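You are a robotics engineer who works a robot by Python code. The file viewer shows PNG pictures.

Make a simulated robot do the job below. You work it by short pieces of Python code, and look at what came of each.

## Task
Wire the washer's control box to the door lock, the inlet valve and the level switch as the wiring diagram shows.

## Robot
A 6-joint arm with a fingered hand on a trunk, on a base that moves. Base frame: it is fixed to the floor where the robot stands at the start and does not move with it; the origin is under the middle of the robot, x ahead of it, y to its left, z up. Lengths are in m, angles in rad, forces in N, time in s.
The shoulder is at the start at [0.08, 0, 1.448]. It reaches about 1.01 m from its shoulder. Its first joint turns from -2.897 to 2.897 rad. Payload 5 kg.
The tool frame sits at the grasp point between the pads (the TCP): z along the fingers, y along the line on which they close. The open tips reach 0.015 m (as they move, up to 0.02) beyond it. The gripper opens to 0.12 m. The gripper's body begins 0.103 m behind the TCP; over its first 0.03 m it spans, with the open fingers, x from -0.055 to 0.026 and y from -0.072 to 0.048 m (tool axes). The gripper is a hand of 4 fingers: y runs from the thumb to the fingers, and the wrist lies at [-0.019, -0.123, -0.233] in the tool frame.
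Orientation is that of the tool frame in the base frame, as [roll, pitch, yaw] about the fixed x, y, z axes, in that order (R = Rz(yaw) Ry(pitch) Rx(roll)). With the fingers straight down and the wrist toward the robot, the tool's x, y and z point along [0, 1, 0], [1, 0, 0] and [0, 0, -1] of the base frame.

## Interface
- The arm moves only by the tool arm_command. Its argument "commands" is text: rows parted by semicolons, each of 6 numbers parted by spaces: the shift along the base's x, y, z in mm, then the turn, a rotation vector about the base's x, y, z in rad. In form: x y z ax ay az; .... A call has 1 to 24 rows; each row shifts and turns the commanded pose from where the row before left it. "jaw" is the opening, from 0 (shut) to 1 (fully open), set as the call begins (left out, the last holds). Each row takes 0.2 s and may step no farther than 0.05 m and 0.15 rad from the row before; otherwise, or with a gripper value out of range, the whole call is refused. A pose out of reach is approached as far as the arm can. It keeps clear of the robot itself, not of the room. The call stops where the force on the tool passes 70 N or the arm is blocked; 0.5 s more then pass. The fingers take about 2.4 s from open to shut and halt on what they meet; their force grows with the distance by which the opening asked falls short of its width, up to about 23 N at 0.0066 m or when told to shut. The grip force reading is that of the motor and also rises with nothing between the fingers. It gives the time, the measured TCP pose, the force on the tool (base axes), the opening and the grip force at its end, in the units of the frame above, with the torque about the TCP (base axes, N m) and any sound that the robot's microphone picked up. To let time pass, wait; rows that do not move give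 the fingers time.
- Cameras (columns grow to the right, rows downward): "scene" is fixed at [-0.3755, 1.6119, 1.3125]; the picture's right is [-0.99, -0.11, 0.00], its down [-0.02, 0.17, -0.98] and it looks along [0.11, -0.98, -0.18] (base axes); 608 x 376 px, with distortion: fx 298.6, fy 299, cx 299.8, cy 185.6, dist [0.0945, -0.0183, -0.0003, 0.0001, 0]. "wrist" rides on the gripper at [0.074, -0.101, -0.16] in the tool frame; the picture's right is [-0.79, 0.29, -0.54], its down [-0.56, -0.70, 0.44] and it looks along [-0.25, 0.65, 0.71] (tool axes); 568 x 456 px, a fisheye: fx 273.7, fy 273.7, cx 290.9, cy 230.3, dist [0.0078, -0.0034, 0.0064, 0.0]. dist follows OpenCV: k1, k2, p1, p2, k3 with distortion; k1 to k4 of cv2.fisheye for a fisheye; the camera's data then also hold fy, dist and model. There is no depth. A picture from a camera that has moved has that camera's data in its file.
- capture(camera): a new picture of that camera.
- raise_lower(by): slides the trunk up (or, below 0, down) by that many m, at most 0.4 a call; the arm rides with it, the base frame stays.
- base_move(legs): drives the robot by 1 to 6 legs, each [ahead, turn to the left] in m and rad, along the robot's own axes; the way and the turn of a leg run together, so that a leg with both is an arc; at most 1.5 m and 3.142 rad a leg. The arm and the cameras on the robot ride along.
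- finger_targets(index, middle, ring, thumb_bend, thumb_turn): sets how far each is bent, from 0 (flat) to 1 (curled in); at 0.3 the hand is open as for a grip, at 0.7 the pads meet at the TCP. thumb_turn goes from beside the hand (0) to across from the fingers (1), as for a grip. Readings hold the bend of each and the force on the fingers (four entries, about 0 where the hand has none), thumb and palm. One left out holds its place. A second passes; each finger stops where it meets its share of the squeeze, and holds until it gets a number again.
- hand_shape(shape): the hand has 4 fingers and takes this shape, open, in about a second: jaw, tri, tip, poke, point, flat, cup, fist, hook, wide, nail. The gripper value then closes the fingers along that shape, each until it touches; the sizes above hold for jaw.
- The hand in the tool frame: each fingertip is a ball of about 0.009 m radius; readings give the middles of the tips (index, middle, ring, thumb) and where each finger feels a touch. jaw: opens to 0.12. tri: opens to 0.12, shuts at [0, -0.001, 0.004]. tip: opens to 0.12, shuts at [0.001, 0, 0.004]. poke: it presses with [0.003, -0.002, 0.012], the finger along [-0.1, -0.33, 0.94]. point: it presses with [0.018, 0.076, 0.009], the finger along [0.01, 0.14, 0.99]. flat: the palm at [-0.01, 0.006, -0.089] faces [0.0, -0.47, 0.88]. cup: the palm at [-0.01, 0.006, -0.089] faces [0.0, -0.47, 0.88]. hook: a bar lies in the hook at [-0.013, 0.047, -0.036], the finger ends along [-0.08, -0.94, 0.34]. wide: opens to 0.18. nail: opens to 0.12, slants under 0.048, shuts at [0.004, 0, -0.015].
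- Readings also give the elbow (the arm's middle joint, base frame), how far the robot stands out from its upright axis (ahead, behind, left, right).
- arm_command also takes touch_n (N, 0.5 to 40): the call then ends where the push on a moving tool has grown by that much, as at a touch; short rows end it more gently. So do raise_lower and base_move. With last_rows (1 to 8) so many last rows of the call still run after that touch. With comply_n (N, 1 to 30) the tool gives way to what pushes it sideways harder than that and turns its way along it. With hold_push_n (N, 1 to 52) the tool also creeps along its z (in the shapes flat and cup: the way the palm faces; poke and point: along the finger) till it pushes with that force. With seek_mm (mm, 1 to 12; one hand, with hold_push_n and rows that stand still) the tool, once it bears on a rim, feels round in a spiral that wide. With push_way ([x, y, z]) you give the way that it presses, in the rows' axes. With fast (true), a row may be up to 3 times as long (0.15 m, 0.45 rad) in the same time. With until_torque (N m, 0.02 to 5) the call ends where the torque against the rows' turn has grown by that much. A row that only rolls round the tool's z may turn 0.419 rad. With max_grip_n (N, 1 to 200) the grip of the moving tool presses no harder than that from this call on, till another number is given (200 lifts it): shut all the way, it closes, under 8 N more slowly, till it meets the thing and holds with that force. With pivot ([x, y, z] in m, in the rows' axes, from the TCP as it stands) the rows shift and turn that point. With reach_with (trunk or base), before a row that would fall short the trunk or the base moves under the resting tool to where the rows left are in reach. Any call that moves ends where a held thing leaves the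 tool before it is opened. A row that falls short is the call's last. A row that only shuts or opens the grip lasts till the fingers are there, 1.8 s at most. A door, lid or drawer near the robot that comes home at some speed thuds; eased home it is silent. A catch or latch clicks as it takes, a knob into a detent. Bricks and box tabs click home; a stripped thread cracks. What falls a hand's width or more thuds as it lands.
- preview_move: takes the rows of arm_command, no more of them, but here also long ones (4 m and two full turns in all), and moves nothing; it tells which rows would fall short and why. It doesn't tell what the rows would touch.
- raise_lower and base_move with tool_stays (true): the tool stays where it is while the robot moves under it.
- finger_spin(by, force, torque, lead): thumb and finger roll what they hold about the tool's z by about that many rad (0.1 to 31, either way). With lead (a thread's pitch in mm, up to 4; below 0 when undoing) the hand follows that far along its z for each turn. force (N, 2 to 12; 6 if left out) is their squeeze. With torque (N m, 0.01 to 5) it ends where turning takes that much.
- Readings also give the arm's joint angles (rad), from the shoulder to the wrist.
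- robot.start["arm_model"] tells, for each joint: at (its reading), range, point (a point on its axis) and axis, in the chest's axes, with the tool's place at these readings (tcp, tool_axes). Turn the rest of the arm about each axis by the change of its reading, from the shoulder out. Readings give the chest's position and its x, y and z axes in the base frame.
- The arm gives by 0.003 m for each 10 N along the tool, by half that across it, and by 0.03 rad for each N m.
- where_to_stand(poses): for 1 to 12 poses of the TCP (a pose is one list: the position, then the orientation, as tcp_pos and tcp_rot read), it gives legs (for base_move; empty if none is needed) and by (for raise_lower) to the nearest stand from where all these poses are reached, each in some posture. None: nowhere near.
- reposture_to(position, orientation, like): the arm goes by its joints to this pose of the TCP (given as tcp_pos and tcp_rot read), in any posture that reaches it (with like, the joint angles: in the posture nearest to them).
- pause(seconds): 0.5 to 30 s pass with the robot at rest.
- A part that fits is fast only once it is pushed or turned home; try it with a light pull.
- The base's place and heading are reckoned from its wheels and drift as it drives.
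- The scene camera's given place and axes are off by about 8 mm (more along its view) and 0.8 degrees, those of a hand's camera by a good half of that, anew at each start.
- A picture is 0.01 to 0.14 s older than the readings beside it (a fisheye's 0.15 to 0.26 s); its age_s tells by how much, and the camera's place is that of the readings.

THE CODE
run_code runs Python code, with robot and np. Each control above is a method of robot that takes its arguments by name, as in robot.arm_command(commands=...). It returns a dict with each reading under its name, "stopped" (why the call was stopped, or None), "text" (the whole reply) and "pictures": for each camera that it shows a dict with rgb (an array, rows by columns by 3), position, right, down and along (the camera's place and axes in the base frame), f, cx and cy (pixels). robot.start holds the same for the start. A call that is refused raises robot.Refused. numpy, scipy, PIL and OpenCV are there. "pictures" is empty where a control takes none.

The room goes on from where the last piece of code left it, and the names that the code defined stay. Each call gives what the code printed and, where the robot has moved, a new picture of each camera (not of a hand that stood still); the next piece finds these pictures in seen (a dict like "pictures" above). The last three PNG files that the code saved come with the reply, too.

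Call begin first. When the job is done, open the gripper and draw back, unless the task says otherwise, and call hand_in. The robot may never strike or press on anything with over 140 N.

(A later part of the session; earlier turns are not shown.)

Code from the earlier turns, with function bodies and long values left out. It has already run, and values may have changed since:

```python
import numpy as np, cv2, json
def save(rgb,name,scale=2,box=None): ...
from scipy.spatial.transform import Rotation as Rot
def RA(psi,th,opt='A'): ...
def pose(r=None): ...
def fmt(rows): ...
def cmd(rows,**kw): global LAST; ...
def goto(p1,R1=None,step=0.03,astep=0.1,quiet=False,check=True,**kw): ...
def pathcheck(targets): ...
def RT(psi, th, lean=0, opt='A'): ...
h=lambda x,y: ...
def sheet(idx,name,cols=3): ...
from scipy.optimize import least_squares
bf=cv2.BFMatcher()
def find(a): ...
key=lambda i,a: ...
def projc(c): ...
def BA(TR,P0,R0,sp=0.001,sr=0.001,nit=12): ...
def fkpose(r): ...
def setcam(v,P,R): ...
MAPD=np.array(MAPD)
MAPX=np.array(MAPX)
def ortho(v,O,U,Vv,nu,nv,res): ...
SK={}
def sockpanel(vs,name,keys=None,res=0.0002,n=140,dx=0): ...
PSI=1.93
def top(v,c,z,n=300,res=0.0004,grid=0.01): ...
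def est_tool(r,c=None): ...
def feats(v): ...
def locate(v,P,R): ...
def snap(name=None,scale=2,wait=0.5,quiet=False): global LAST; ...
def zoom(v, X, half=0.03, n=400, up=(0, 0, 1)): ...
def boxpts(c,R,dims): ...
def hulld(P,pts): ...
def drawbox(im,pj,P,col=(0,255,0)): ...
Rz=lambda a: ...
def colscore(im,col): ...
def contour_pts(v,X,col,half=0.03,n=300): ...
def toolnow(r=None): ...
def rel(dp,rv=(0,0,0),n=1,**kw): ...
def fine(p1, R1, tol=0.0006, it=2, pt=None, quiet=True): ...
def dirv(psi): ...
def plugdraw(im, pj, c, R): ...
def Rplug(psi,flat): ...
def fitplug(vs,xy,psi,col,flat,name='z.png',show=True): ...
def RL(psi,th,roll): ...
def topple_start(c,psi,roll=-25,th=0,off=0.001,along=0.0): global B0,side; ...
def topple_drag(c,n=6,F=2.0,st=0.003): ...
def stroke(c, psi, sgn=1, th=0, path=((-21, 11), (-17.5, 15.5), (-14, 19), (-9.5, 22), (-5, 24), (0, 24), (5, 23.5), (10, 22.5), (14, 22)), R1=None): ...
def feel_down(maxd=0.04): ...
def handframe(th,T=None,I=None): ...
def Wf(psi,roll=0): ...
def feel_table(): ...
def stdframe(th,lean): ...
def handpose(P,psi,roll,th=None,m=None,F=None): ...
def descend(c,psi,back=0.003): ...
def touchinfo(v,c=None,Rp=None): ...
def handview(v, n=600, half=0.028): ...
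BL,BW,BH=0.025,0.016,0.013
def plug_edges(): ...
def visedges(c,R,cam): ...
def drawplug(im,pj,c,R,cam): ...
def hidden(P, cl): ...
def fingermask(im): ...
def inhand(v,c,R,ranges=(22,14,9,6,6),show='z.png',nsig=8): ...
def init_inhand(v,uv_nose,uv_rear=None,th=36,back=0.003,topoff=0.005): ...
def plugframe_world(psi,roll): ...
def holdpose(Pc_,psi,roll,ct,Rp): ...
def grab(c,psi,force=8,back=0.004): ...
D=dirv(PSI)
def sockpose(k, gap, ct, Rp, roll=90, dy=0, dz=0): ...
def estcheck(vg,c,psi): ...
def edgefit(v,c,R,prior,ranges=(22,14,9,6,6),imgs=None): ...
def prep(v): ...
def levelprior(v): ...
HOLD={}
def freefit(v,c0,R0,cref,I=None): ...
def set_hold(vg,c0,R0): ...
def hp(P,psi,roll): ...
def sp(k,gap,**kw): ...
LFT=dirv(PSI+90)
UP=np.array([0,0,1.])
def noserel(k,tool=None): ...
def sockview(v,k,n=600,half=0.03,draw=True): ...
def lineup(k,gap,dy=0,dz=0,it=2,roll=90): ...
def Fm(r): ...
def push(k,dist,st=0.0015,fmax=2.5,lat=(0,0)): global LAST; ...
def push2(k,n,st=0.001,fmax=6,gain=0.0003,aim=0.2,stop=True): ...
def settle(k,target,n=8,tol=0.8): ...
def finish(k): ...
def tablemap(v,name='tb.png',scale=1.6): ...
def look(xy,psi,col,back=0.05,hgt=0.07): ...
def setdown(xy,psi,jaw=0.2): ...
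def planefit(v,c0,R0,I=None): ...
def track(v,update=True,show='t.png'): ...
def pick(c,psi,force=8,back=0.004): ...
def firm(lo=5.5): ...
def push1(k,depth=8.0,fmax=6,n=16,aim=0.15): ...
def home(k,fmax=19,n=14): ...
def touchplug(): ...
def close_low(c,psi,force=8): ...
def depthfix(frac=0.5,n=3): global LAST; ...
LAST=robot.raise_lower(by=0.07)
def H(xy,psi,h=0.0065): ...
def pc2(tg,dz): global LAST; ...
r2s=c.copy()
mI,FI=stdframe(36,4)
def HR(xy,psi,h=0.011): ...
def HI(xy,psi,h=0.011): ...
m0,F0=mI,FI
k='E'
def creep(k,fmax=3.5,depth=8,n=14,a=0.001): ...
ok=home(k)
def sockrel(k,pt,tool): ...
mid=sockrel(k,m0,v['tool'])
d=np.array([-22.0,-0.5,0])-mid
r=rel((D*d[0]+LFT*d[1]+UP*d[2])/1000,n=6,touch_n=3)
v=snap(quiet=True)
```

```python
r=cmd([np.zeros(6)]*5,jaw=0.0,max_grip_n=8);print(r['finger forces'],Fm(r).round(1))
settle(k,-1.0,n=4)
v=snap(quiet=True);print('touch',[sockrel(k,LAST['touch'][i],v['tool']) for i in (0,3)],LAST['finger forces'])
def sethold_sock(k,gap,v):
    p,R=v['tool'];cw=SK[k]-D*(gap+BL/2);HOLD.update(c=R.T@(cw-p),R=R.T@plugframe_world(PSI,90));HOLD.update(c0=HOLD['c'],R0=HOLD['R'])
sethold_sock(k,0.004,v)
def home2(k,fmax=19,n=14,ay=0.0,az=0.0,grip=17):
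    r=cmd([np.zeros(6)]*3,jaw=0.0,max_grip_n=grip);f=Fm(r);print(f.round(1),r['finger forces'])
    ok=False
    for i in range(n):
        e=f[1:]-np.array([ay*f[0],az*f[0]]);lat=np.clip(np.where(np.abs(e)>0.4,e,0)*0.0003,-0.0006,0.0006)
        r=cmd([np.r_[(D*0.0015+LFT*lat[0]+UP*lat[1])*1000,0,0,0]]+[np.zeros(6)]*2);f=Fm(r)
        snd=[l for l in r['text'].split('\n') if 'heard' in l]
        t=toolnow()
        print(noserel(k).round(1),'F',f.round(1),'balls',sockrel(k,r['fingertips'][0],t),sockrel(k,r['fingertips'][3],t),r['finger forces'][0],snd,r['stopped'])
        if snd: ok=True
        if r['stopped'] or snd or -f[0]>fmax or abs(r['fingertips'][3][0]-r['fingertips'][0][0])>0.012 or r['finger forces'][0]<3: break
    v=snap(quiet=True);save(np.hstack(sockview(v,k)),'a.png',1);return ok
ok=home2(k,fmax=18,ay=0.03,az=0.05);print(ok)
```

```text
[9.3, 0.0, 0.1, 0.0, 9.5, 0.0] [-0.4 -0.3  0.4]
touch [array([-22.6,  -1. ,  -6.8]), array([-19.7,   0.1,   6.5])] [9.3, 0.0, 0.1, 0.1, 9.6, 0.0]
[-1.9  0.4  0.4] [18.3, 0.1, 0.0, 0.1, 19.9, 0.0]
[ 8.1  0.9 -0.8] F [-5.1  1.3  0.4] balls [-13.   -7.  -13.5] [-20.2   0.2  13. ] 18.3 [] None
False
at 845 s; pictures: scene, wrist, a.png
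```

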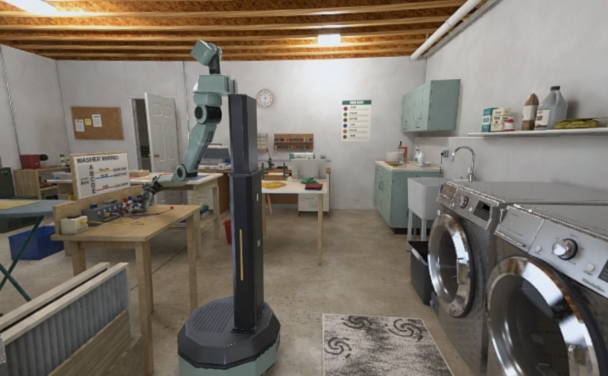

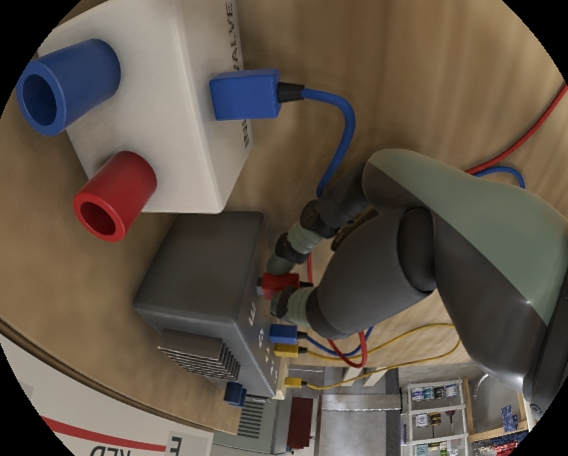

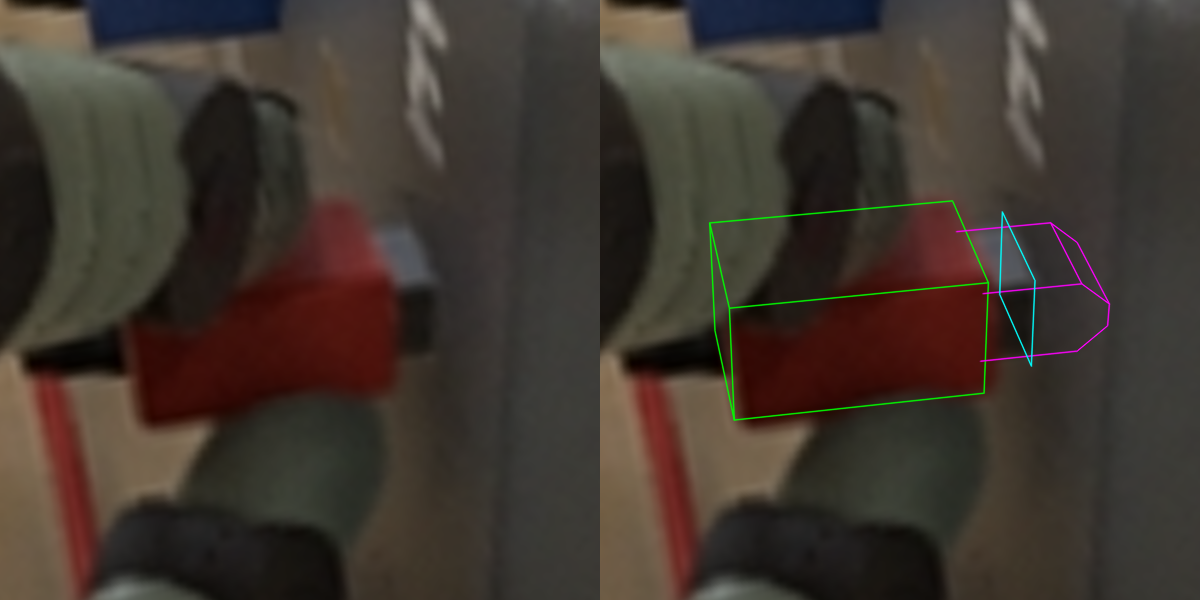

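```python
print(LAST['fingertips'],LAST['finger forces'],LAST['bend'],LAST['grasp_force'])
r=cmd([np.r_[-D*1.5,0,0,0]]+[np.zeros(6)]*2,jaw=0.0,max_grip_n=8);print(r['fingertips'],r['finger forces'],Fm(r).round(1))
r=cmd([np.zeros(6)]*3,jaw=0.17);print(r['fingertips'],r['finger forces'],Fm(r).round(1))
v=snap(quiet=True);print('balls',[sockrel(k,LAST['fingertips'][i],v['tool']) for i in (0,3)])
save(np.hstack(sockview(v,k,draw=False)),'z.png',1.2)
```

```text
[[0.0149, 0.01, 0.0065], [-0.0114, -0.0032, -0.069], [-0.0331, -0.0047, -0.0766], [0.0013, -0.0148, 0.0045]] [18.4, 0.0, 0.0, 0.0, 19.6, 0.1] [0.67, 1.0, 1.0, 0.68, 1.0] 17.2
[[0.0031, 0.0111, 0.0056], [-0.0114, -0.0032, -0.069], [-0.0331, -0.0047, -0.0766], [-0.0024, -0.0156, 0.0042]] [12.0, 0.0, 0.1, 0.0, 11.9, 0.0] [ 2.8 -2.8 -0.2]
[[0.0021, 0.0193, 0.0049], [-0.0109, -0.0045, -0.0554], [-0.0332, -0.0086, -0.0658], [0.0004, -0.0212, 0.0034]] [0.1, 0.0, 0.0, 0.1, 0.0, 0.1] [ 0.8 -0.4  0.6]
balls [array([-24.8,  -0.9, -19.2]), array([-18.4,   0.3,  19.7])]
at 848 s; pictures: scene, wrist, z.png
```

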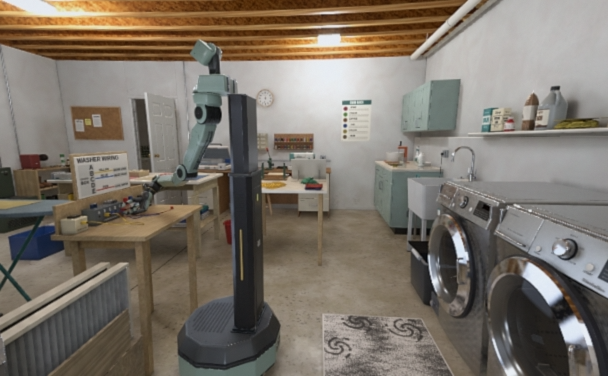

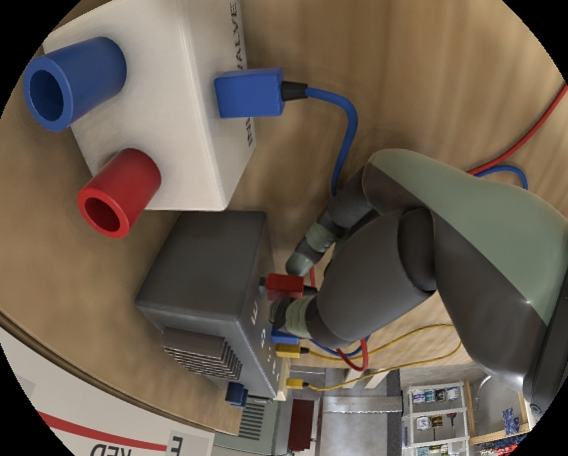

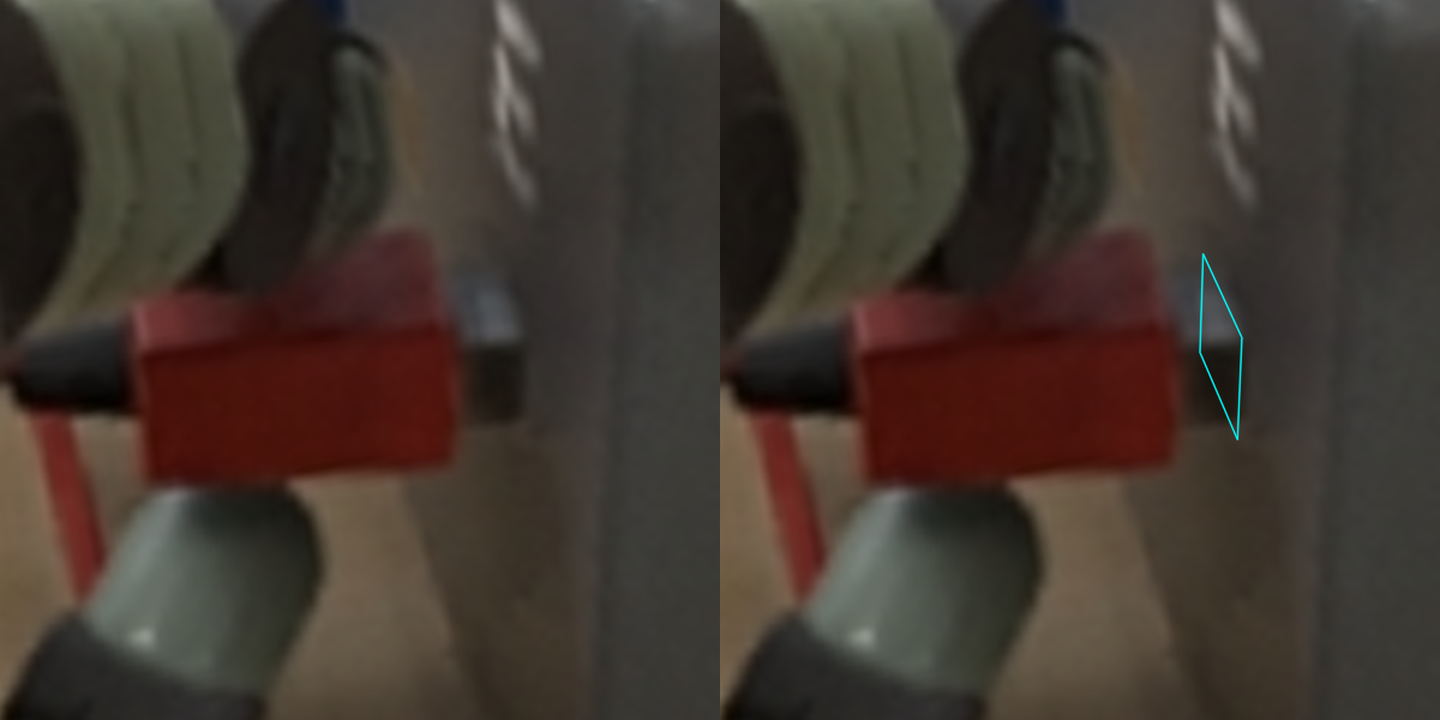

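```python
r=cmd([np.zeros(6)]*5,jaw=0.0,max_grip_n=8);print(r['finger forces'],Fm(r).round(1),r['fingertips'])
v=snap(quiet=True);print('touch',[sockrel(k,LAST['touch'][i],v['tool']) for i in (0,3)],LAST['finger forces'])
sethold_sock(k,0.005,v)
r=cmd([np.zeros(6)]*3,jaw=0.0,max_grip_n=11);print(r['finger forces'],Fm(r).round(1),r['fingertips'])
v=creep(k,fmax=6.5,depth=12,n=6)
print(LAST['fingertips'],LAST['finger forces'])
```

```text
[7.8, 0.1, 0.1, 0.0, 8.8, 0.0] [-0.5 -0.2  0.9] [[0.003, 0.0126, 0.0052], [-0.0104, -0.0027, -0.0691], [-0.033, -0.0058, -0.0779], [-0.0001, -0.0153, 0.0035]]
touch [array([-21.7,  -1.7,  -8.4]), array([-19.4,   0.4,   5.4])] [7.8, 0.0, 0.1, 0.0, 8.8, 0.0]
[11.0, 0.0, 0.0, 0.1, 11.7, 0.1] [-0.5 -0.7  0.9] [[0.0025, 0.0137, 0.0067], [-0.0112, -0.0028, -0.07], [-0.0342, -0.0049, -0.0775], [-0.0001, -0.0153, 0.0035]]
[ 7.6 -0.7 -0.7] F [-2.3  0.   0.2] T [0.01, 0.02, 0.0] 11.0 [] None
[ 7.7 -0.5 -0.3] F [-4.4 -0.2  0.1] T [0.03, 0.01, 0.02] 10.9 [] None
[ 8.5 -0.7  0.3] F [-6.1 -0.3 -0.1] T [0.05, 0.01, 0.03] 11.1 [] None
[ 9.1 -1.1  0.4] F [-6.8 -0.1  0.4] T [0.05, 0.03, -0.01] 11.1 [] None
vision [ 9.1 -1.3  0.2]
[[0.0025, 0.0137, 0.0067], [-0.0112, -0.0028, -0.07], [-0.0342, -0.0049, -0.0775], [-0.002, -0.0139, 0.004]] [11.0, 0.0, 0.1, 0.1, 11.6, 0.1]
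at 856 s; pictures: scene, wrist, z.png
```

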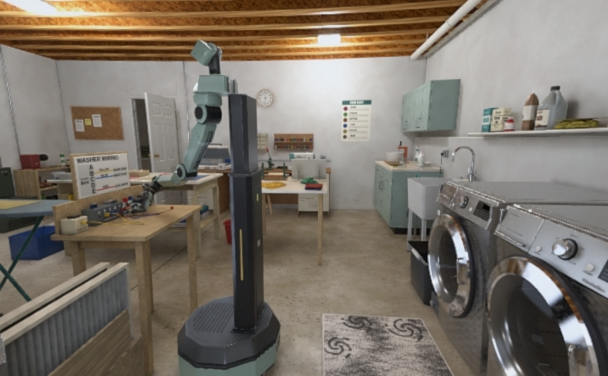

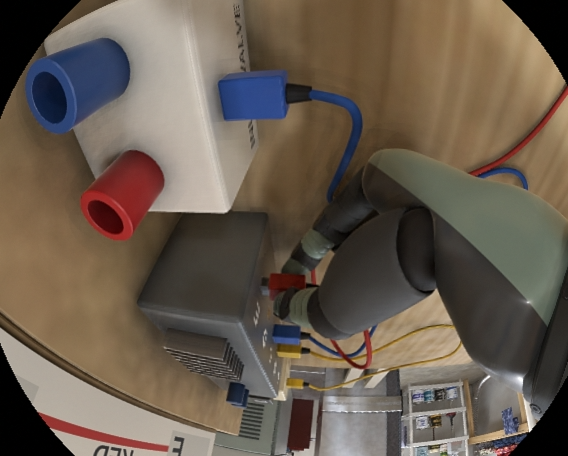

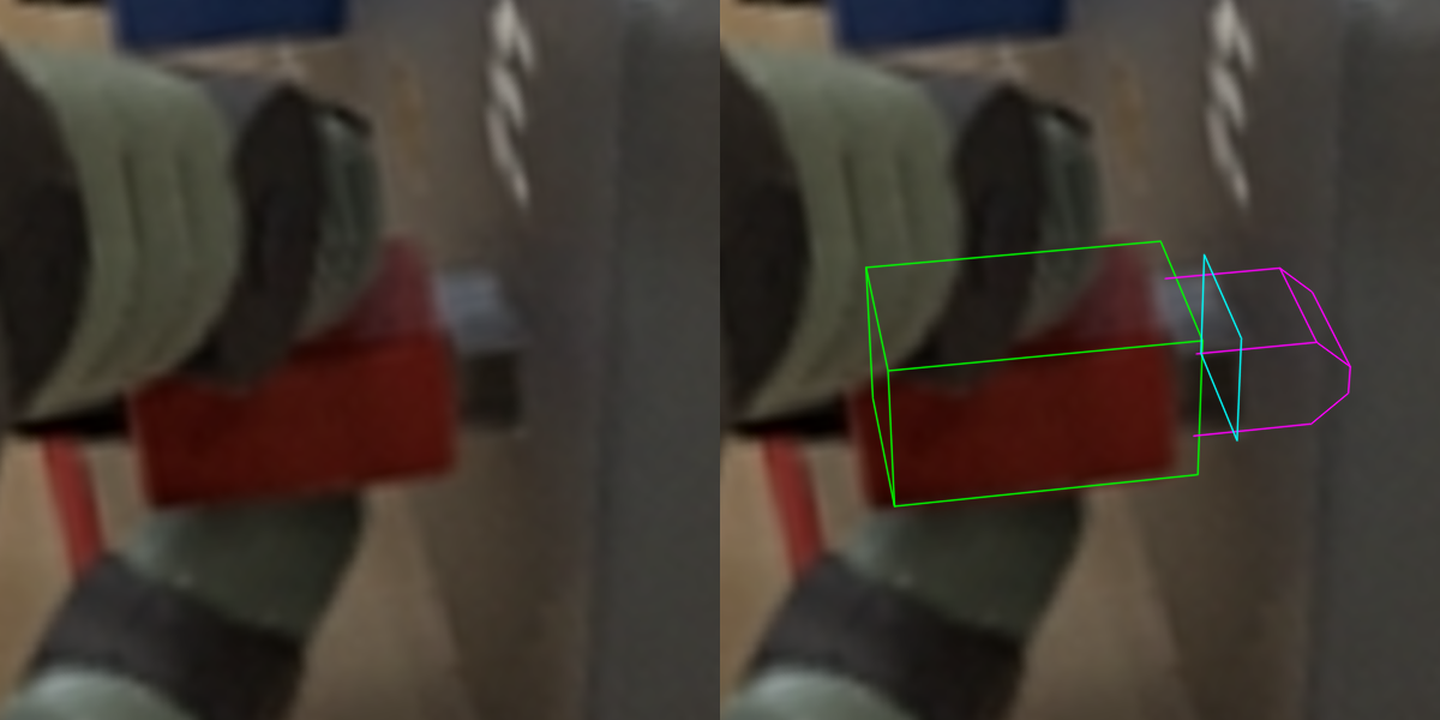

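```python
ok=home2(k,fmax=19,ay=0.03,az=0.1,grip=15);print(ok)
```

```text
[-5.7 -0.2  0.1] [15.3, 0.0, 0.0, 0.1, 15.7, 0.1]
[10.2 -2.1  0.8] F [-7.3  0.  -0.3] balls [-19.5  -1.9 -13.5] [-19.4  -0.5  13.2] 15.1 [] None
[10.7 -1.2  0.4] F [-8.6 -0.6  0. ] balls [-19.   -0.9 -13.9] [-18.8   0.5  12.9] 15.3 [] None
[11.3 -1.2  1.5] F [-10.9  -1.4   0.1] balls [-18.4  -1.  -12.8] [-19.9   0.6  13.6] 15.9 [] None
[12.6 -1.4  1.3] F [-12.   -1.3   1.1] balls [-17.2  -1.2 -13. ] [-18.6   0.3  13.3] 15.4 [] None
[12.9 -1.7  1. ] F [-12.2  -1.   -0.1] balls [-16.8  -1.5 -13.3] [-19.    1.   13.5] 15.9 [] None
[14.5 -2.1  0.7] F [-13.8  -1.4   0. ] balls [-15.2  -2.  -13.5] [-17.4   0.5  13.3] 15.9 [] None
[15.5 -2.6  1.6] F [-15.8  -1.2   0.3] balls [-14.8  -2.  -12.8] [-18.1   0.2  13.4] 16.2 [] None
[16.4 -3.6  1.5] F [-16.2  -1.2   0.4] balls [-13.9  -2.9 -13. ] [-17.5   0.5  13.9] 16.2 [] None
[19.2 -2.7  2.5] F [-11.6  -0.5  -1.9] balls [-11.1  -2.  -12. ] [-13.2   0.4  14.5] 18.1 ['heard: snap'] None
True
at 863 s; pictures: scene, wrist, a.png
```

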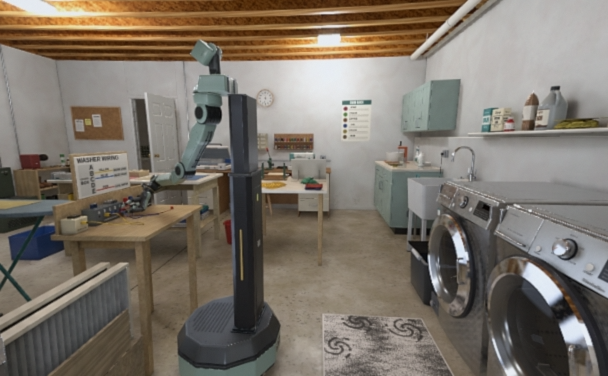

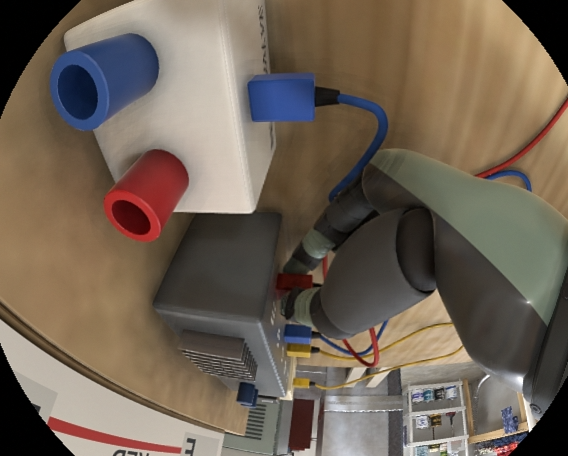

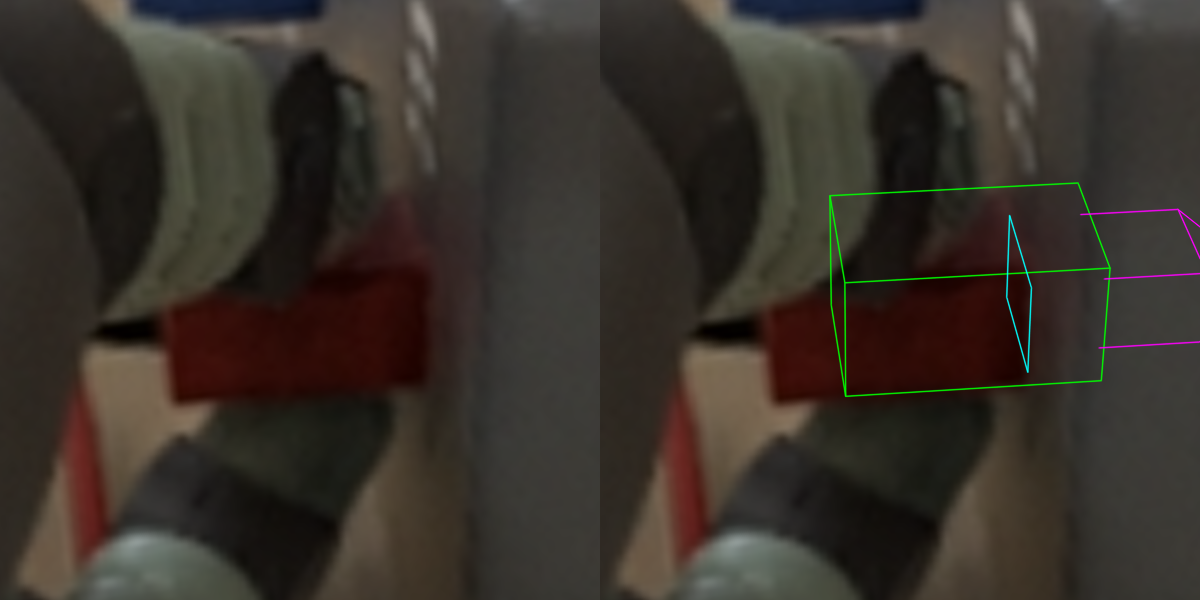

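```python
v=finish(k)
```

```text
[19.1 -2.4  3.1] F [-8.7 -0.1 -1.6] [] None
   [18.1 -2.2  3.2] F [-4.4 -1.  -0.2] [] None
   [17.4 -2.5  2.7] F [-1.8 -0.  -0.8] [] None
   [17.4 -2.6  2.7] F [-1.8  0.3 -0.9] [] None
   [17.2 -2.4  2.4] F [ 0.4  0.6 -0.8] [] None
   [17.2 -2.3  2.4] F [ 1.3  0.2 -0.4] [] None
   [17.5 -2.7  2.4] F [0.5 0.  0.5] [] None
   [17.  -3.   2.4] F [2.1 0.1 0.1] [] None
   [17.  -3.   2.3] F [2.2 0.3 0.5] [] None
   [17.9 -3.   1.7] F [-0.9  0.   1.5] [] None
   [17.4 -2.5  2.9] F [-0.5 -0.1 -2. ] [] None
   [17.6 -2.6  2.9] F [-2.7  0.2 -0.7] [] None
   [17.3 -2.6  2.6] F [-1.1 -1.1 -0.5] [] None
open 0.0191 [0.0, 0.1, 0.1, 0.1, 3.4, 0.0] [-1.7 -0.1 -0.6]
None [0.0, 0.1, 0.0, 0.0, 0.0, 0.0] [-1.   0.2 -0.5]
view 261 tool [ 0.9373 -0.1456  0.8738] (13, 0.46, array([-0.6,  0.3, -0.1, -0.1, -0. ,  1. ]))
at 881 s; pictures: scene, wrist, z.png, w.png
```

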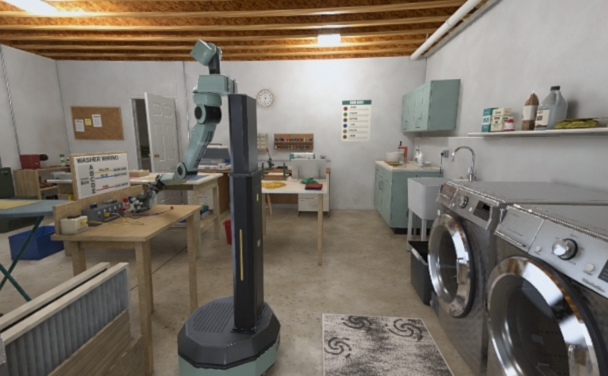

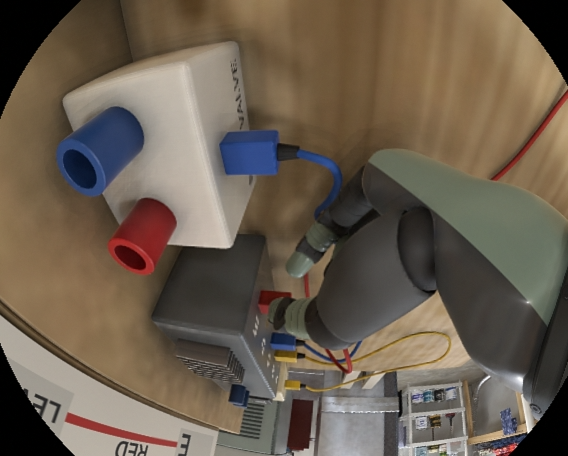

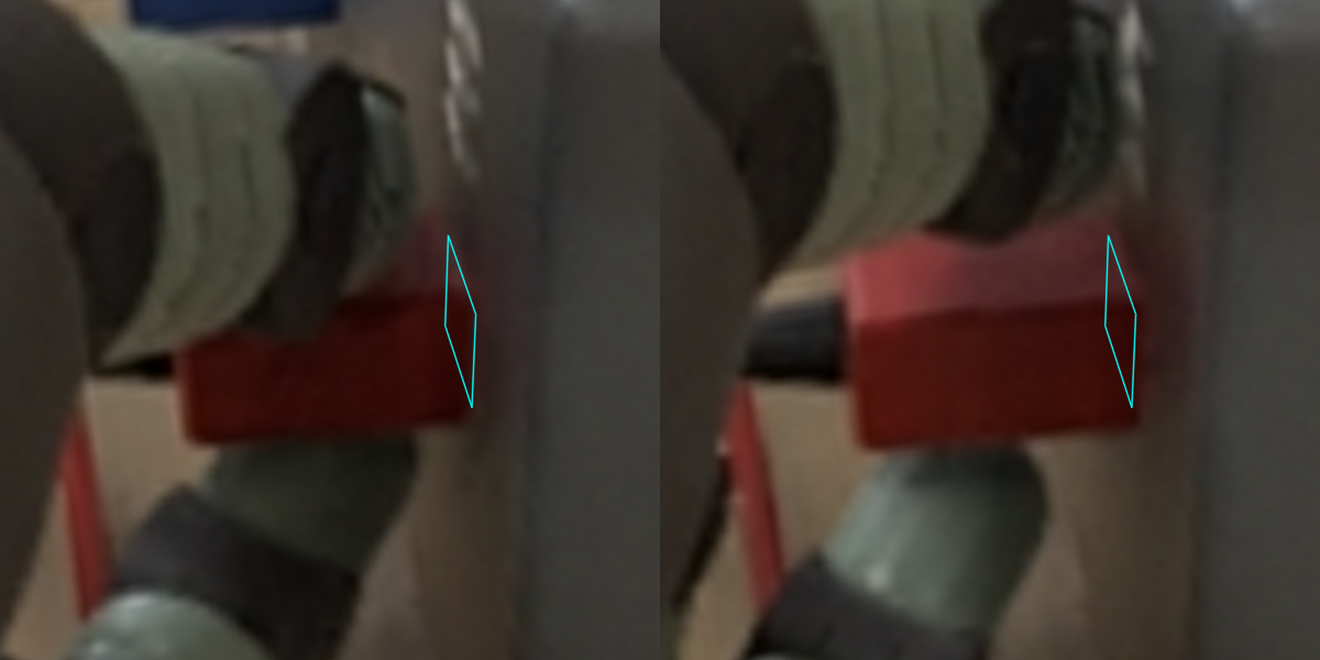

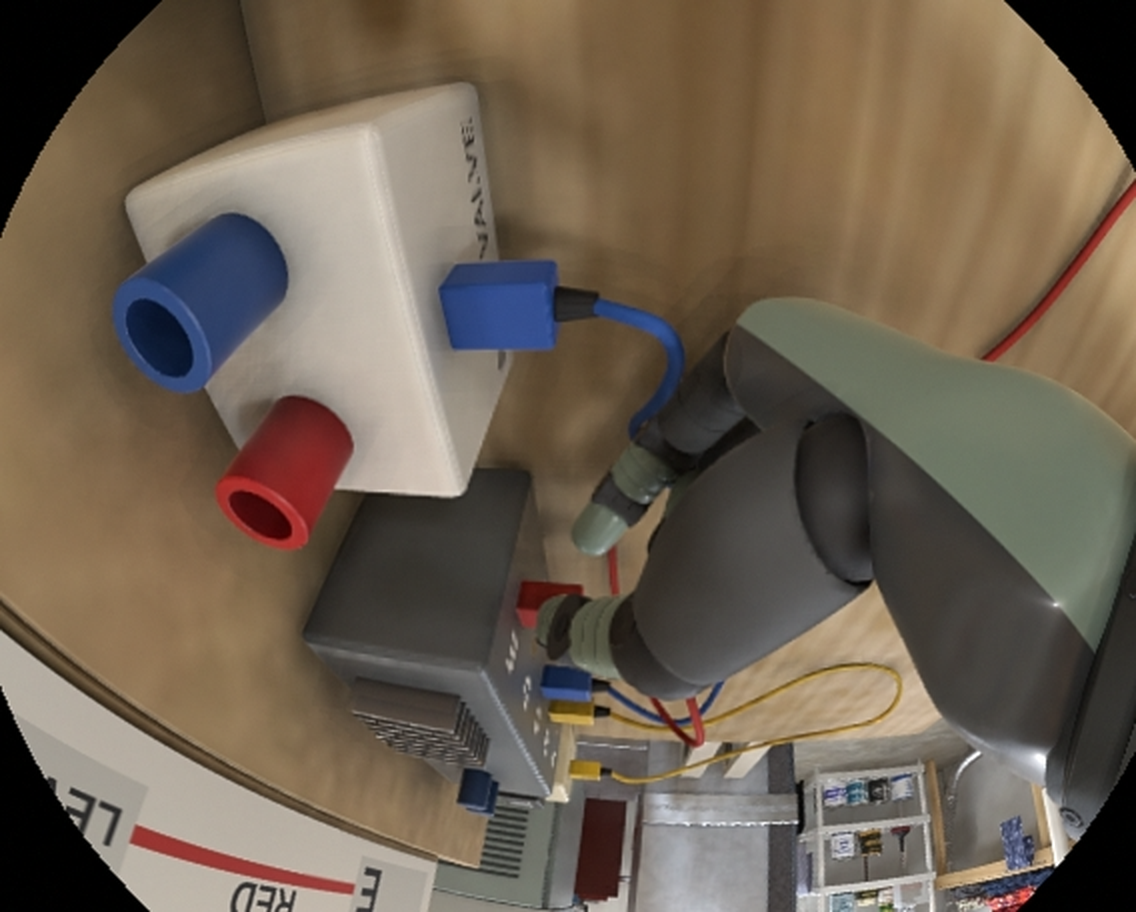

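```python
r=rel(-D*0.02+UP*0.06-LFT*0.005,n=8,touch_n=4);print(r['stopped'],r['finger forces'])
tg=[((0.87,-0.19,0.96),RL(35,35,35)),((0.82,-0.28,0.99),RA(72,0))]
pathcheck(tg)
for p_,R_ in tg: goto(p_,R_,quiet=True)
v=snap('now');tablemap(v)
```

```text
None [0.1, 0.0, 0.1, 0.0, 0.0, 0.1]
  to [ 0.87 -0.19  0.96] q [ 0.58  0.36  1.63  0.39 -1.68  0.85] worst 0.0 min|q5| 1.68 elbow [ 0.48 -0.1   1.07]
  to [ 0.82 -0.28  0.99] q [ 0.61  0.28  1.89  0.18 -1.55 -0.24] worst 0.0 min|q5| 1.55 elbow [ 0.45 -0.09  1.06]
view 262 tool [ 0.8212 -0.2811  0.9891] (163, 0.25, array([-0.5, -0.4,  0.5, -0.3, -1. ,  0.6]))
at 890 s; pictures: scene, wrist, now.png, tb.png
```

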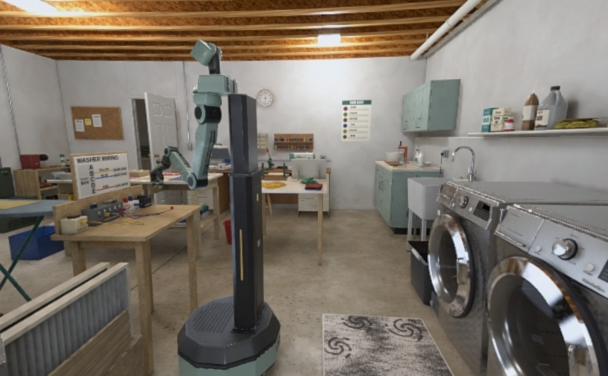

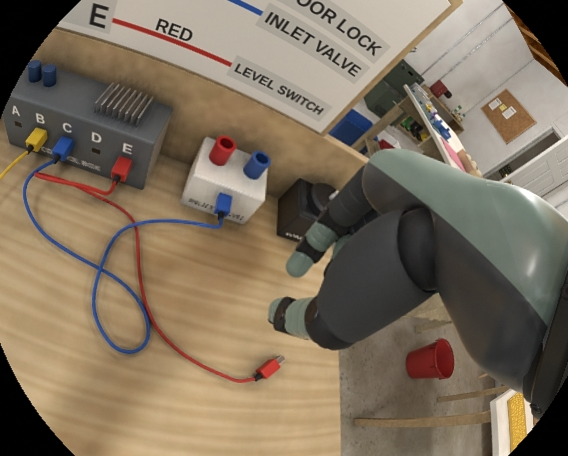

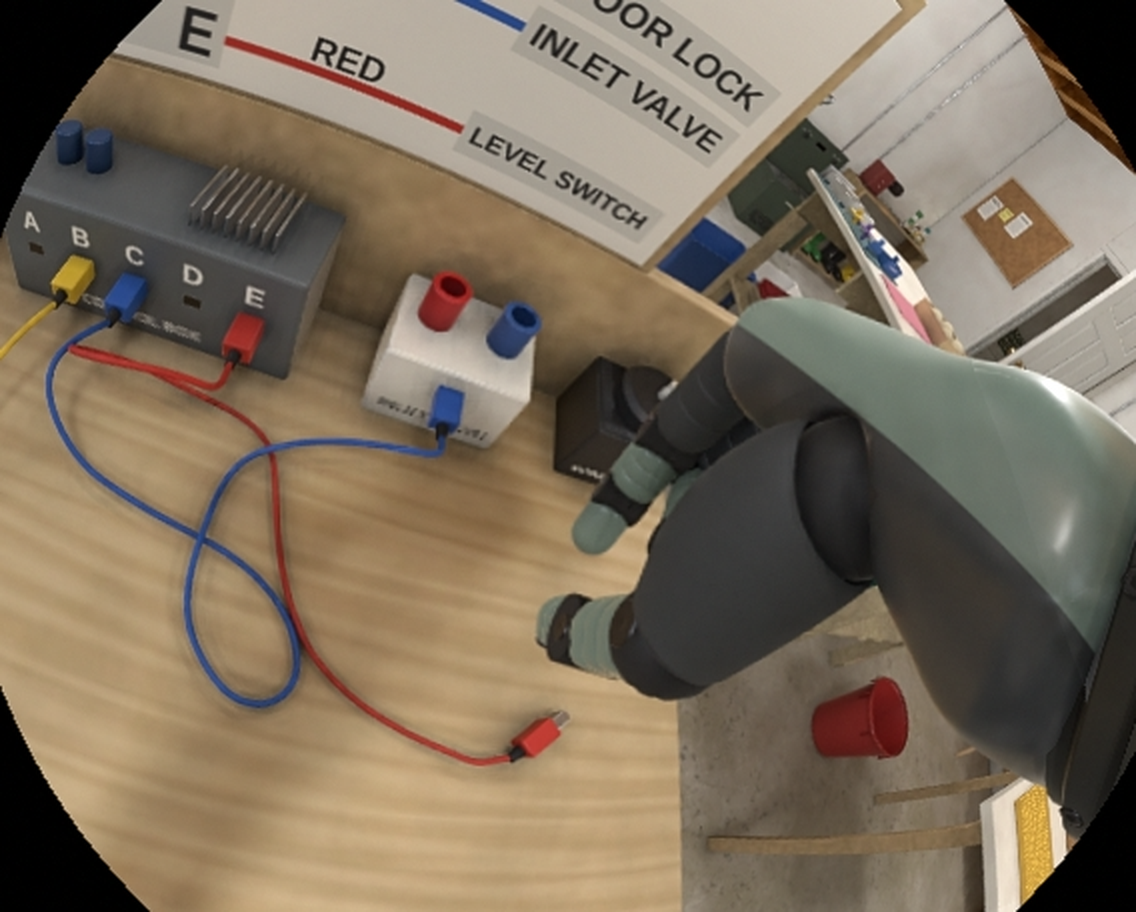

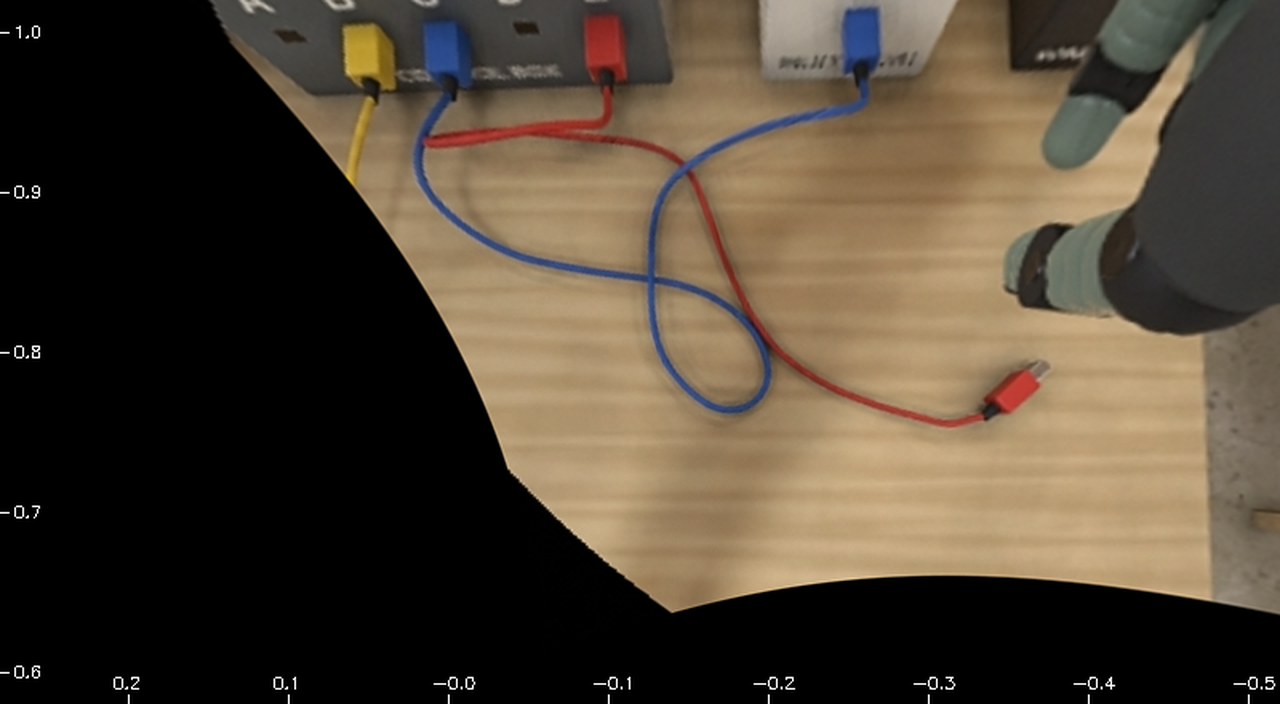

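```python
def pc3(tg,turn,ahead,z):
    global LAST
    L=LAST;L2=dict(L);cp=np.array(L['chest position']);A_=np.array(L['chest axes'])
    Rz=Rot.from_rotvec([0,0,turn]).as_matrix();cp=cp+Rz@A_[0]*ahead;cp[2]=z
    L2['chest position']=list(cp);L2['chest axes']=(Rz@A_.T).T;q=list(L['joint angles']);q[0]+=turn;L2['joint angles']=q;LAST=L2
    try: pathcheck([pose()]+tg)
    finally: LAST=L
Rt=Rot.from_rotvec(LFT*np.radians(8)).as_matrix()
pe,Re=handpose(SK['level']-D*0.008,PSI,90)
tg=[HI(r2s[:2]-dirv(-40)[:2]*0.05,-40,0.07),HI(r2s[:2],-40),handpose((0.82,-0.37,0.89),-10,10),handpose((0.87,-0.39,0.895),2,55),handpose(SK['level']-D*0.055+[0,0,0.014],PSI,90),(pe,Re),(pe,Rt@Re)]
for a in [(-1.0,0.10,1.36),(-1.0,0.13,1.38),(-1.2,0.14,1.38)]:
    print(a);pc3(tg,*a)
```

```text
(-1.0, 0.1, 1.36)
  to [ 0.8211 -0.2801  0.9874] q [-0.71  0.24  2.25 -0.01 -1.84  0.01] worst 0.0 min|q5| 1.84 elbow [ 0.47 -0.19  0.97]
  to [ 0.7342 -0.3139  0.8941] q [-1.11 -0.    2.01 -1.02 -1.97  2.13] worst 0.0 min|q5| 1.58 elbow [ 0.38 -0.15  0.95]
  to [ 0.7725 -0.346   0.8351] q [-1.02  0.05  1.77 -0.95 -1.79  2.24] worst 0.0001 min|q5| 1.79 elbow [ 0.4  -0.15  0.96]
  to [ 0.8171 -0.3698  0.8931] q [-0.75 -0.01  2.08 -0.52 -1.46  1.63] worst 0.0 min|q5| 1.46 elbow [ 0.38 -0.16  0.95]
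  to [ 0.8672 -0.3925  0.897 ] q [-0.32  0.31  1.73  0.42 -1.73  1.43] worst 0.0 min|q5| 1.48 elbow [ 0.47 -0.26  0.98]
  to [ 0.9184 -0.4014  0.8843] q [-0.22  0.59  1.02  0.87 -1.71  1.45] worst 0.0 min|q5| 1.71 elbow [ 0.53 -0.33  1.04]
  to [ 0.9654 -0.3998  0.8703] q [-0.28  0.73  0.73  0.86 -1.57  1.37] worst 0.0001 min|q5| 1.57 elbow [ 0.57 -0.35  1.08]
  to [ 0.9654 -0.3998  0.8703] q [-0.3   0.78  0.69  0.77 -1.62  1.47] worst 0.0 min|q5| 1.57 elbow [ 0.58 -0.36  1.1 ]
(-1.0, 0.13, 1.38)
  to [ 0.8211 -0.2801  0.9874] q [-0.76  0.15  2.29 -0.05 -1.8   0.05] worst 0.0 min|q5| 1.8 elbow [ 0.46 -0.2   0.98]
  to [ 0.7342 -0.3139  0.8941] q [-1.19 -0.05  2.   -1.01 -2.    2.23] worst 0.0 min|q5| 1.56 elbow [ 0.38 -0.17  0.97]
  to [ 0.7725 -0.346   0.8351] q [-1.09  0.01  1.76 -0.95 -1.82  2.33] worst 0.0001 min|q5| 1.82 elbow [ 0.4  -0.17  0.97]
  to [ 0.8171 -0.3698  0.8931] q [-0.81 -0.08  2.09 -0.56 -1.44  1.71] worst 0.0 min|q5| 1.44 elbow [ 0.37 -0.18  0.97]
  to [ 0.8672 -0.3925  0.897 ] q [-0.34  0.23  1.79  0.41 -1.7   1.44] worst 0.0 min|q5| 1.45 elbow [ 0.46 -0.26  0.99]
  to [ 0.9184 -0.4014  0.8843] q [-0.23  0.5   1.12  0.87 -1.71  1.46] worst 0.0 min|q5| 1.7 elbow [ 0.53 -0.34  1.04]
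  to [ 0.9654 -0.3998  0.8703] q [-0.29  0.62  0.86  0.87 -1.58  1.4 ] worst 0.0001 min|q5| 1.58 elbow [ 0.56 -0.35  1.07]
  to [ 0.9654 -0.3998  0.8703] q [-0.31  0.67  0.84  0.78 -1.64  1.51] worst 0.0 min|q5| 1.58 elbow [ 0.58 -0.36  1.09]
(-1.2, 0.14, 1.38)
  to [ 0.8211 -0.2801  0.9874] q [-1.06  0.21  2.21 -0.11 -1.78  0.11] worst 0.0001 min|q5| 1.78 elbow [ 0.45 -0.22  0.99]
  to [ 0.7342 -0.3139  0.8941] q [-1.45  0.05  1.89 -1.01 -2.01  2.27] worst 0.0111 min|q5| 1.6 elbow [ 0.38 -0.19  0.98]
  to [ 0.7725 -0.346   0.8351] q [-1.35  0.1   1.66 -0.95 -1.85  2.38] worst 0.0059 min|q5| 1.85 elbow [ 0.4  -0.19  0.98]
  to [ 0.8171 -0.3698  0.8931] q [-1.1  -0.01  2.02 -0.6  -1.48  1.78] worst 0.0 min|q5| 1.48 elbow [ 0.36 -0.21  0.97]
  to [ 0.8672 -0.3925  0.897 ] q [-0.63  0.25  1.75  0.38 -1.65  1.51] worst 0.0 min|q5| 1.49 elbow [ 0.44 -0.28  1.  ]
  to [ 0.9184 -0.4014  0.8843] q [-0.51  0.52  1.08  0.87 -1.64  1.5 ] worst 0.0 min|q5| 1.64 elbow [ 0.51 -0.36  1.05]
  to [ 0.9654 -0.3998  0.8703] q [-0.56  0.66  0.8   0.87 -1.51  1.42] worst 0.0001 min|q5| 1.51 elbow [ 0.55 -0.37  1.08]
  to [ 0.9654 -0.3998  0.8703] q [-0.58  0.71  0.76  0.78 -1.57  1.53] worst 0.0 min|q5| 1.51 elbow [ 0.57 -0.38  1.1 ]
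at 890 s; pictures: none, as the robot has not moved
```

```python
vref=v
LAST=robot.base_move(legs=[[0,-1.0],[0.12,0]],tool_stays=True)
print(LAST['text'])
```

```text
time: 901.6
tcp_pos: [0.8228, -0.2816, 0.9895]
tcp_rot: [-3.141, 0.002, 1.258]
force: [-0.3, 0.2, -0.5]
ft_torque: [0.01, 0.0, -0.03]
finger_gap: 0.0236
grasp_force: 0.0
shape: tip
bend: [0.62, 0.93, 0.95, 0.62, 1.0]
finger forces: [0.0, 0.1, 0.1, 0.1, 0.0, 0.0]
fingertips: [[0.0006, 0.0189, 0.0052], [-0.0118, -0.0041, -0.0558], [-0.0331, -0.008, -0.0651], [0.0001, -0.0209, 0.0033]]
joint angles: [-0.749, 0.073, 0.0, 2.175, -0.037, -1.602, 0.044]
elbow: [0.4203, -0.1876, 1.0401]
trunk travel left (down, up): [-0.722, 0.118]
robot x, y, heading: [0.3122, -0.1052, -1.005]
stands out: [0.492, 0.296, 0.387, 0.338]
chest position: [0.3111, -0.105, 1.4432]
chest axes: [[0.5358, -0.8444, -0.0004], [0.8444, 0.5358, 0.0], [0.0003, -0.0004, 1.0]]
at 902 s; pictures: scene, wrist
```

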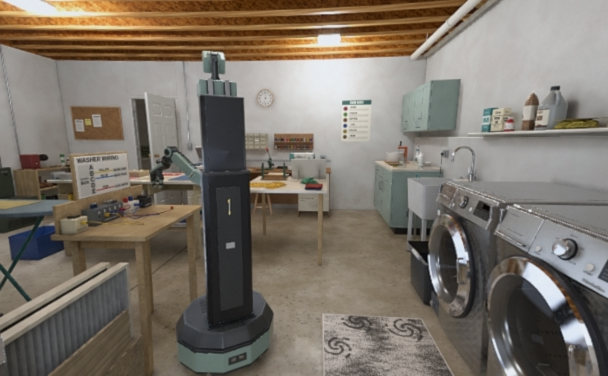

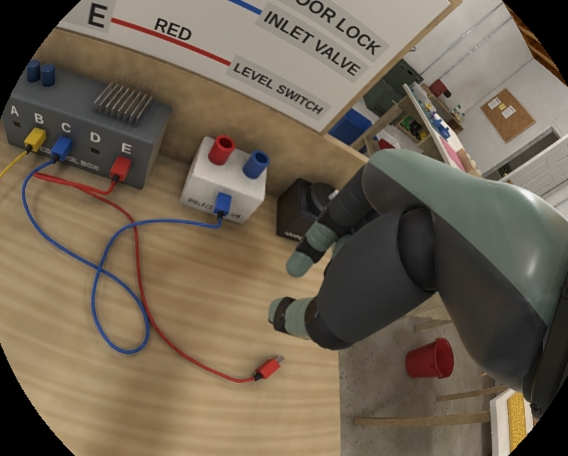

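```python
LAST=robot.raise_lower(by=-0.055,tool_stays=True);print(LAST['stopped'],LAST['chest position'])
RV=[]
def regview():
    global LAST
    LAST=robot.pause(seconds=0.5)
    c=dict(robot.capture(camera='wrist')['pictures']['wrist']);c['tcp']=pose();c['r']=LAST
    P,R=est_tool(LAST,c)
    pts,d,sz=feats(c);ms=[m_ for m_ in bf.match(d,MAPD) if m_.distance<0.4 and sz[m_.queryIdx]<16]
    uv=pts[[m_.queryIdx for m_ in ms]];X=MAPX[[m_.trainIdx for m_ in ms]]
    e=np.linalg.norm(projc((X-P)@R)-uv,axis=1);ok=e<8
    RV.append((c,P,R,uv[ok],X[ok]));print(ok.sum(),np.median(e[ok]).round(2))
regview()
tg=[((0.86,-0.36,0.95),RA(70,15)),((0.88,-0.40,0.93),RL(35,30,40)),((0.82,-0.36,0.93),RA(45,15)),((0.80,-0.33,0.95),RA(20,20))]
pathcheck(tg)
for p_,R_ in tg:
    goto(p_,R_,quiet=True);regview()
C0r=np.array([0.95,-0.3,0.85])
def Tm(x,X): return (X-C0r)@Rot.from_rotvec([0,0,x[3]]).as_matrix().T+C0r+x[:3]
def regres(x):
    out=[]
    for i,(c,P,R,uv,X) in enumerate(RV):
        y=x[4+6*i:10+6*i]
        r=projc((Tm(x,X)-P-y[:3])@(Rot.from_rotvec(y[3:]).as_matrix()@R))-uv
        n=np.linalg.norm(r,axis=1);w=np.sqrt(np.log1p((n/0.5)**2))/np.maximum(n,1e-9)
        out+=[(r*w[:,None]).ravel(),y[:3]/.0005,y[3:]/.0012]
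    out.append([x[2]/0.0005])
    return np.concatenate(out)
s=least_squares(regres,np.zeros(4+6*len(RV)),x_scale=1e-3);print((s.x[:4]*1000).round(2));print((s.x[4:].reshape(-1,6)*1000).round(1))
```

```text
None [0.3099, -0.1042, 1.3874]
167 0.58
  to [ 0.86 -0.36  0.95] q [-0.46  0.23  1.98  0.33 -1.59  0.  ] worst 0.0 min|q5| 1.59 elbow [ 0.46 -0.24  1.  ]
  to [ 0.88 -0.4   0.93] q [-0.36  0.48  1.54  0.4  -1.85  0.79] worst 0.0 min|q5| 1.61 elbow [ 0.53 -0.31  1.04]
  to [ 0.82 -0.36  0.93] q [-0.55  0.06  2.14 -0.   -1.5   0.42] worst 0.0 min|q5| 1.5 elbow [ 0.41 -0.2   0.98]
  to [ 0.8  -0.33  0.95] q [-0.77 -0.01  2.26 -0.36 -1.6   0.97] worst 0.0 min|q5| 1.51 elbow [ 0.38 -0.18  0.98]
128 0.41
24 0.84
94 0.64
184 0.58
[ 0.72 -0.31 -0.05  0.6 ]
[[-0.2  0.4 -0.1  0.2 -0.3 -0.4]
 [ 0.6 -0.1  0.  -0.1 -0.8 -0.3]
 [ 0.  -0.2 -0.2 -0.9 -0.5  0.6]
 [-0.4  0.2  0.  -0.5  0.4  0.3]
 [-0.  -0.3  0.2  0.7 -0.2 -0.2]]
at 913 s; pictures: scene, wrist
```

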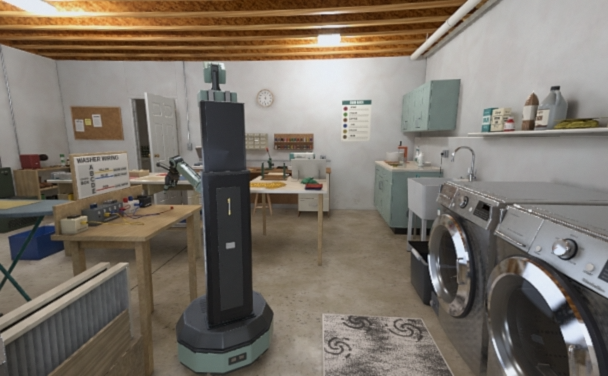

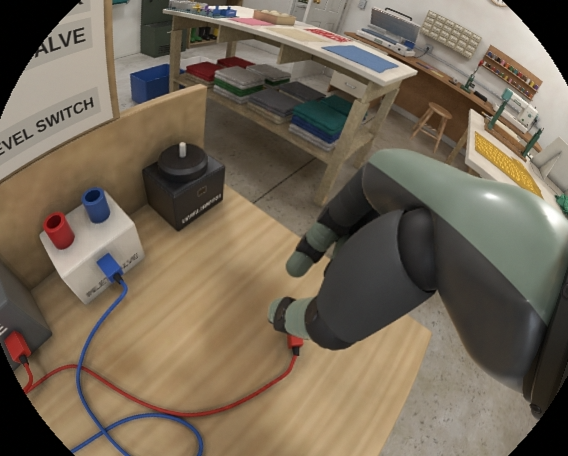

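```python
xr=s.x[:4].copy();xr[2]=0
MAPX_old=MAPX.copy();SK_old={a:b.copy() for a,b in SK.items()}
MAPX=Tm(xr,MAPX)
for a in SK: SK[a]=Tm(xr,SK_old[a])
k='level'
ims=[]
for c_,P_,R_,_,_ in RV[1:]:
    P2,R2_,info=locate(c_,P_,R_);setcam(c_,P2,R2_)
    im,pj=zoom(c_,SK[k],0.02,360)
    q_=pj([SK[k]+LFT*a*.0068+UP*b*.005 for a,b in((1,1),(1,-1),(-1,-1),(-1,1))])
    im=np.clip(im.astype(float)*2.0,0,255).astype(np.uint8);im2=im.copy()
    cv2.polylines(im2,[(q_*16).astype(np.int32)],True,(0,255,255),1,cv2.LINE_AA,4);ims.append(np.vstack([im,im2]))
save(np.hstack(ims),'lv.png',1)
m0,F0=mI,FI
pl,Rl=HI(r2s[:2]-dirv(-40)[:2]*0.048,-40,0.07)
pathcheck([(pl,Rl),HI(r2s[:2],-40)])
cmd([np.zeros(6)],jaw=0.2)
c,psi=look(r2s[:2],-40,'red',back=0.048);print(c,psi)
```

```text
to [ 0.7357 -0.3151  0.8941] q [-1.17 -0.03  1.96 -1.   -1.96  2.23] worst 0.0 min|q5| 1.59 elbow [ 0.38 -0.17  0.98]
  to [ 0.7725 -0.346   0.8351] q [-1.08  0.03  1.72 -0.94 -1.79  2.34] worst 0.0001 min|q5| 1.79 elbow [ 0.4  -0.17  0.98]
view 263 tool [ 0.7353 -0.3162  0.8937] (147, 0.47, array([-0.2,  0.2, -0. ,  0.7, -0.5,  0.3]))
plug red upright [  0.7756  -0.3497 -48.4989] res 0.86
[ 0.7756 -0.3497  0.8288] -48.49887859816872
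at 917 s; pictures: scene, wrist, lv.png, f.png
```

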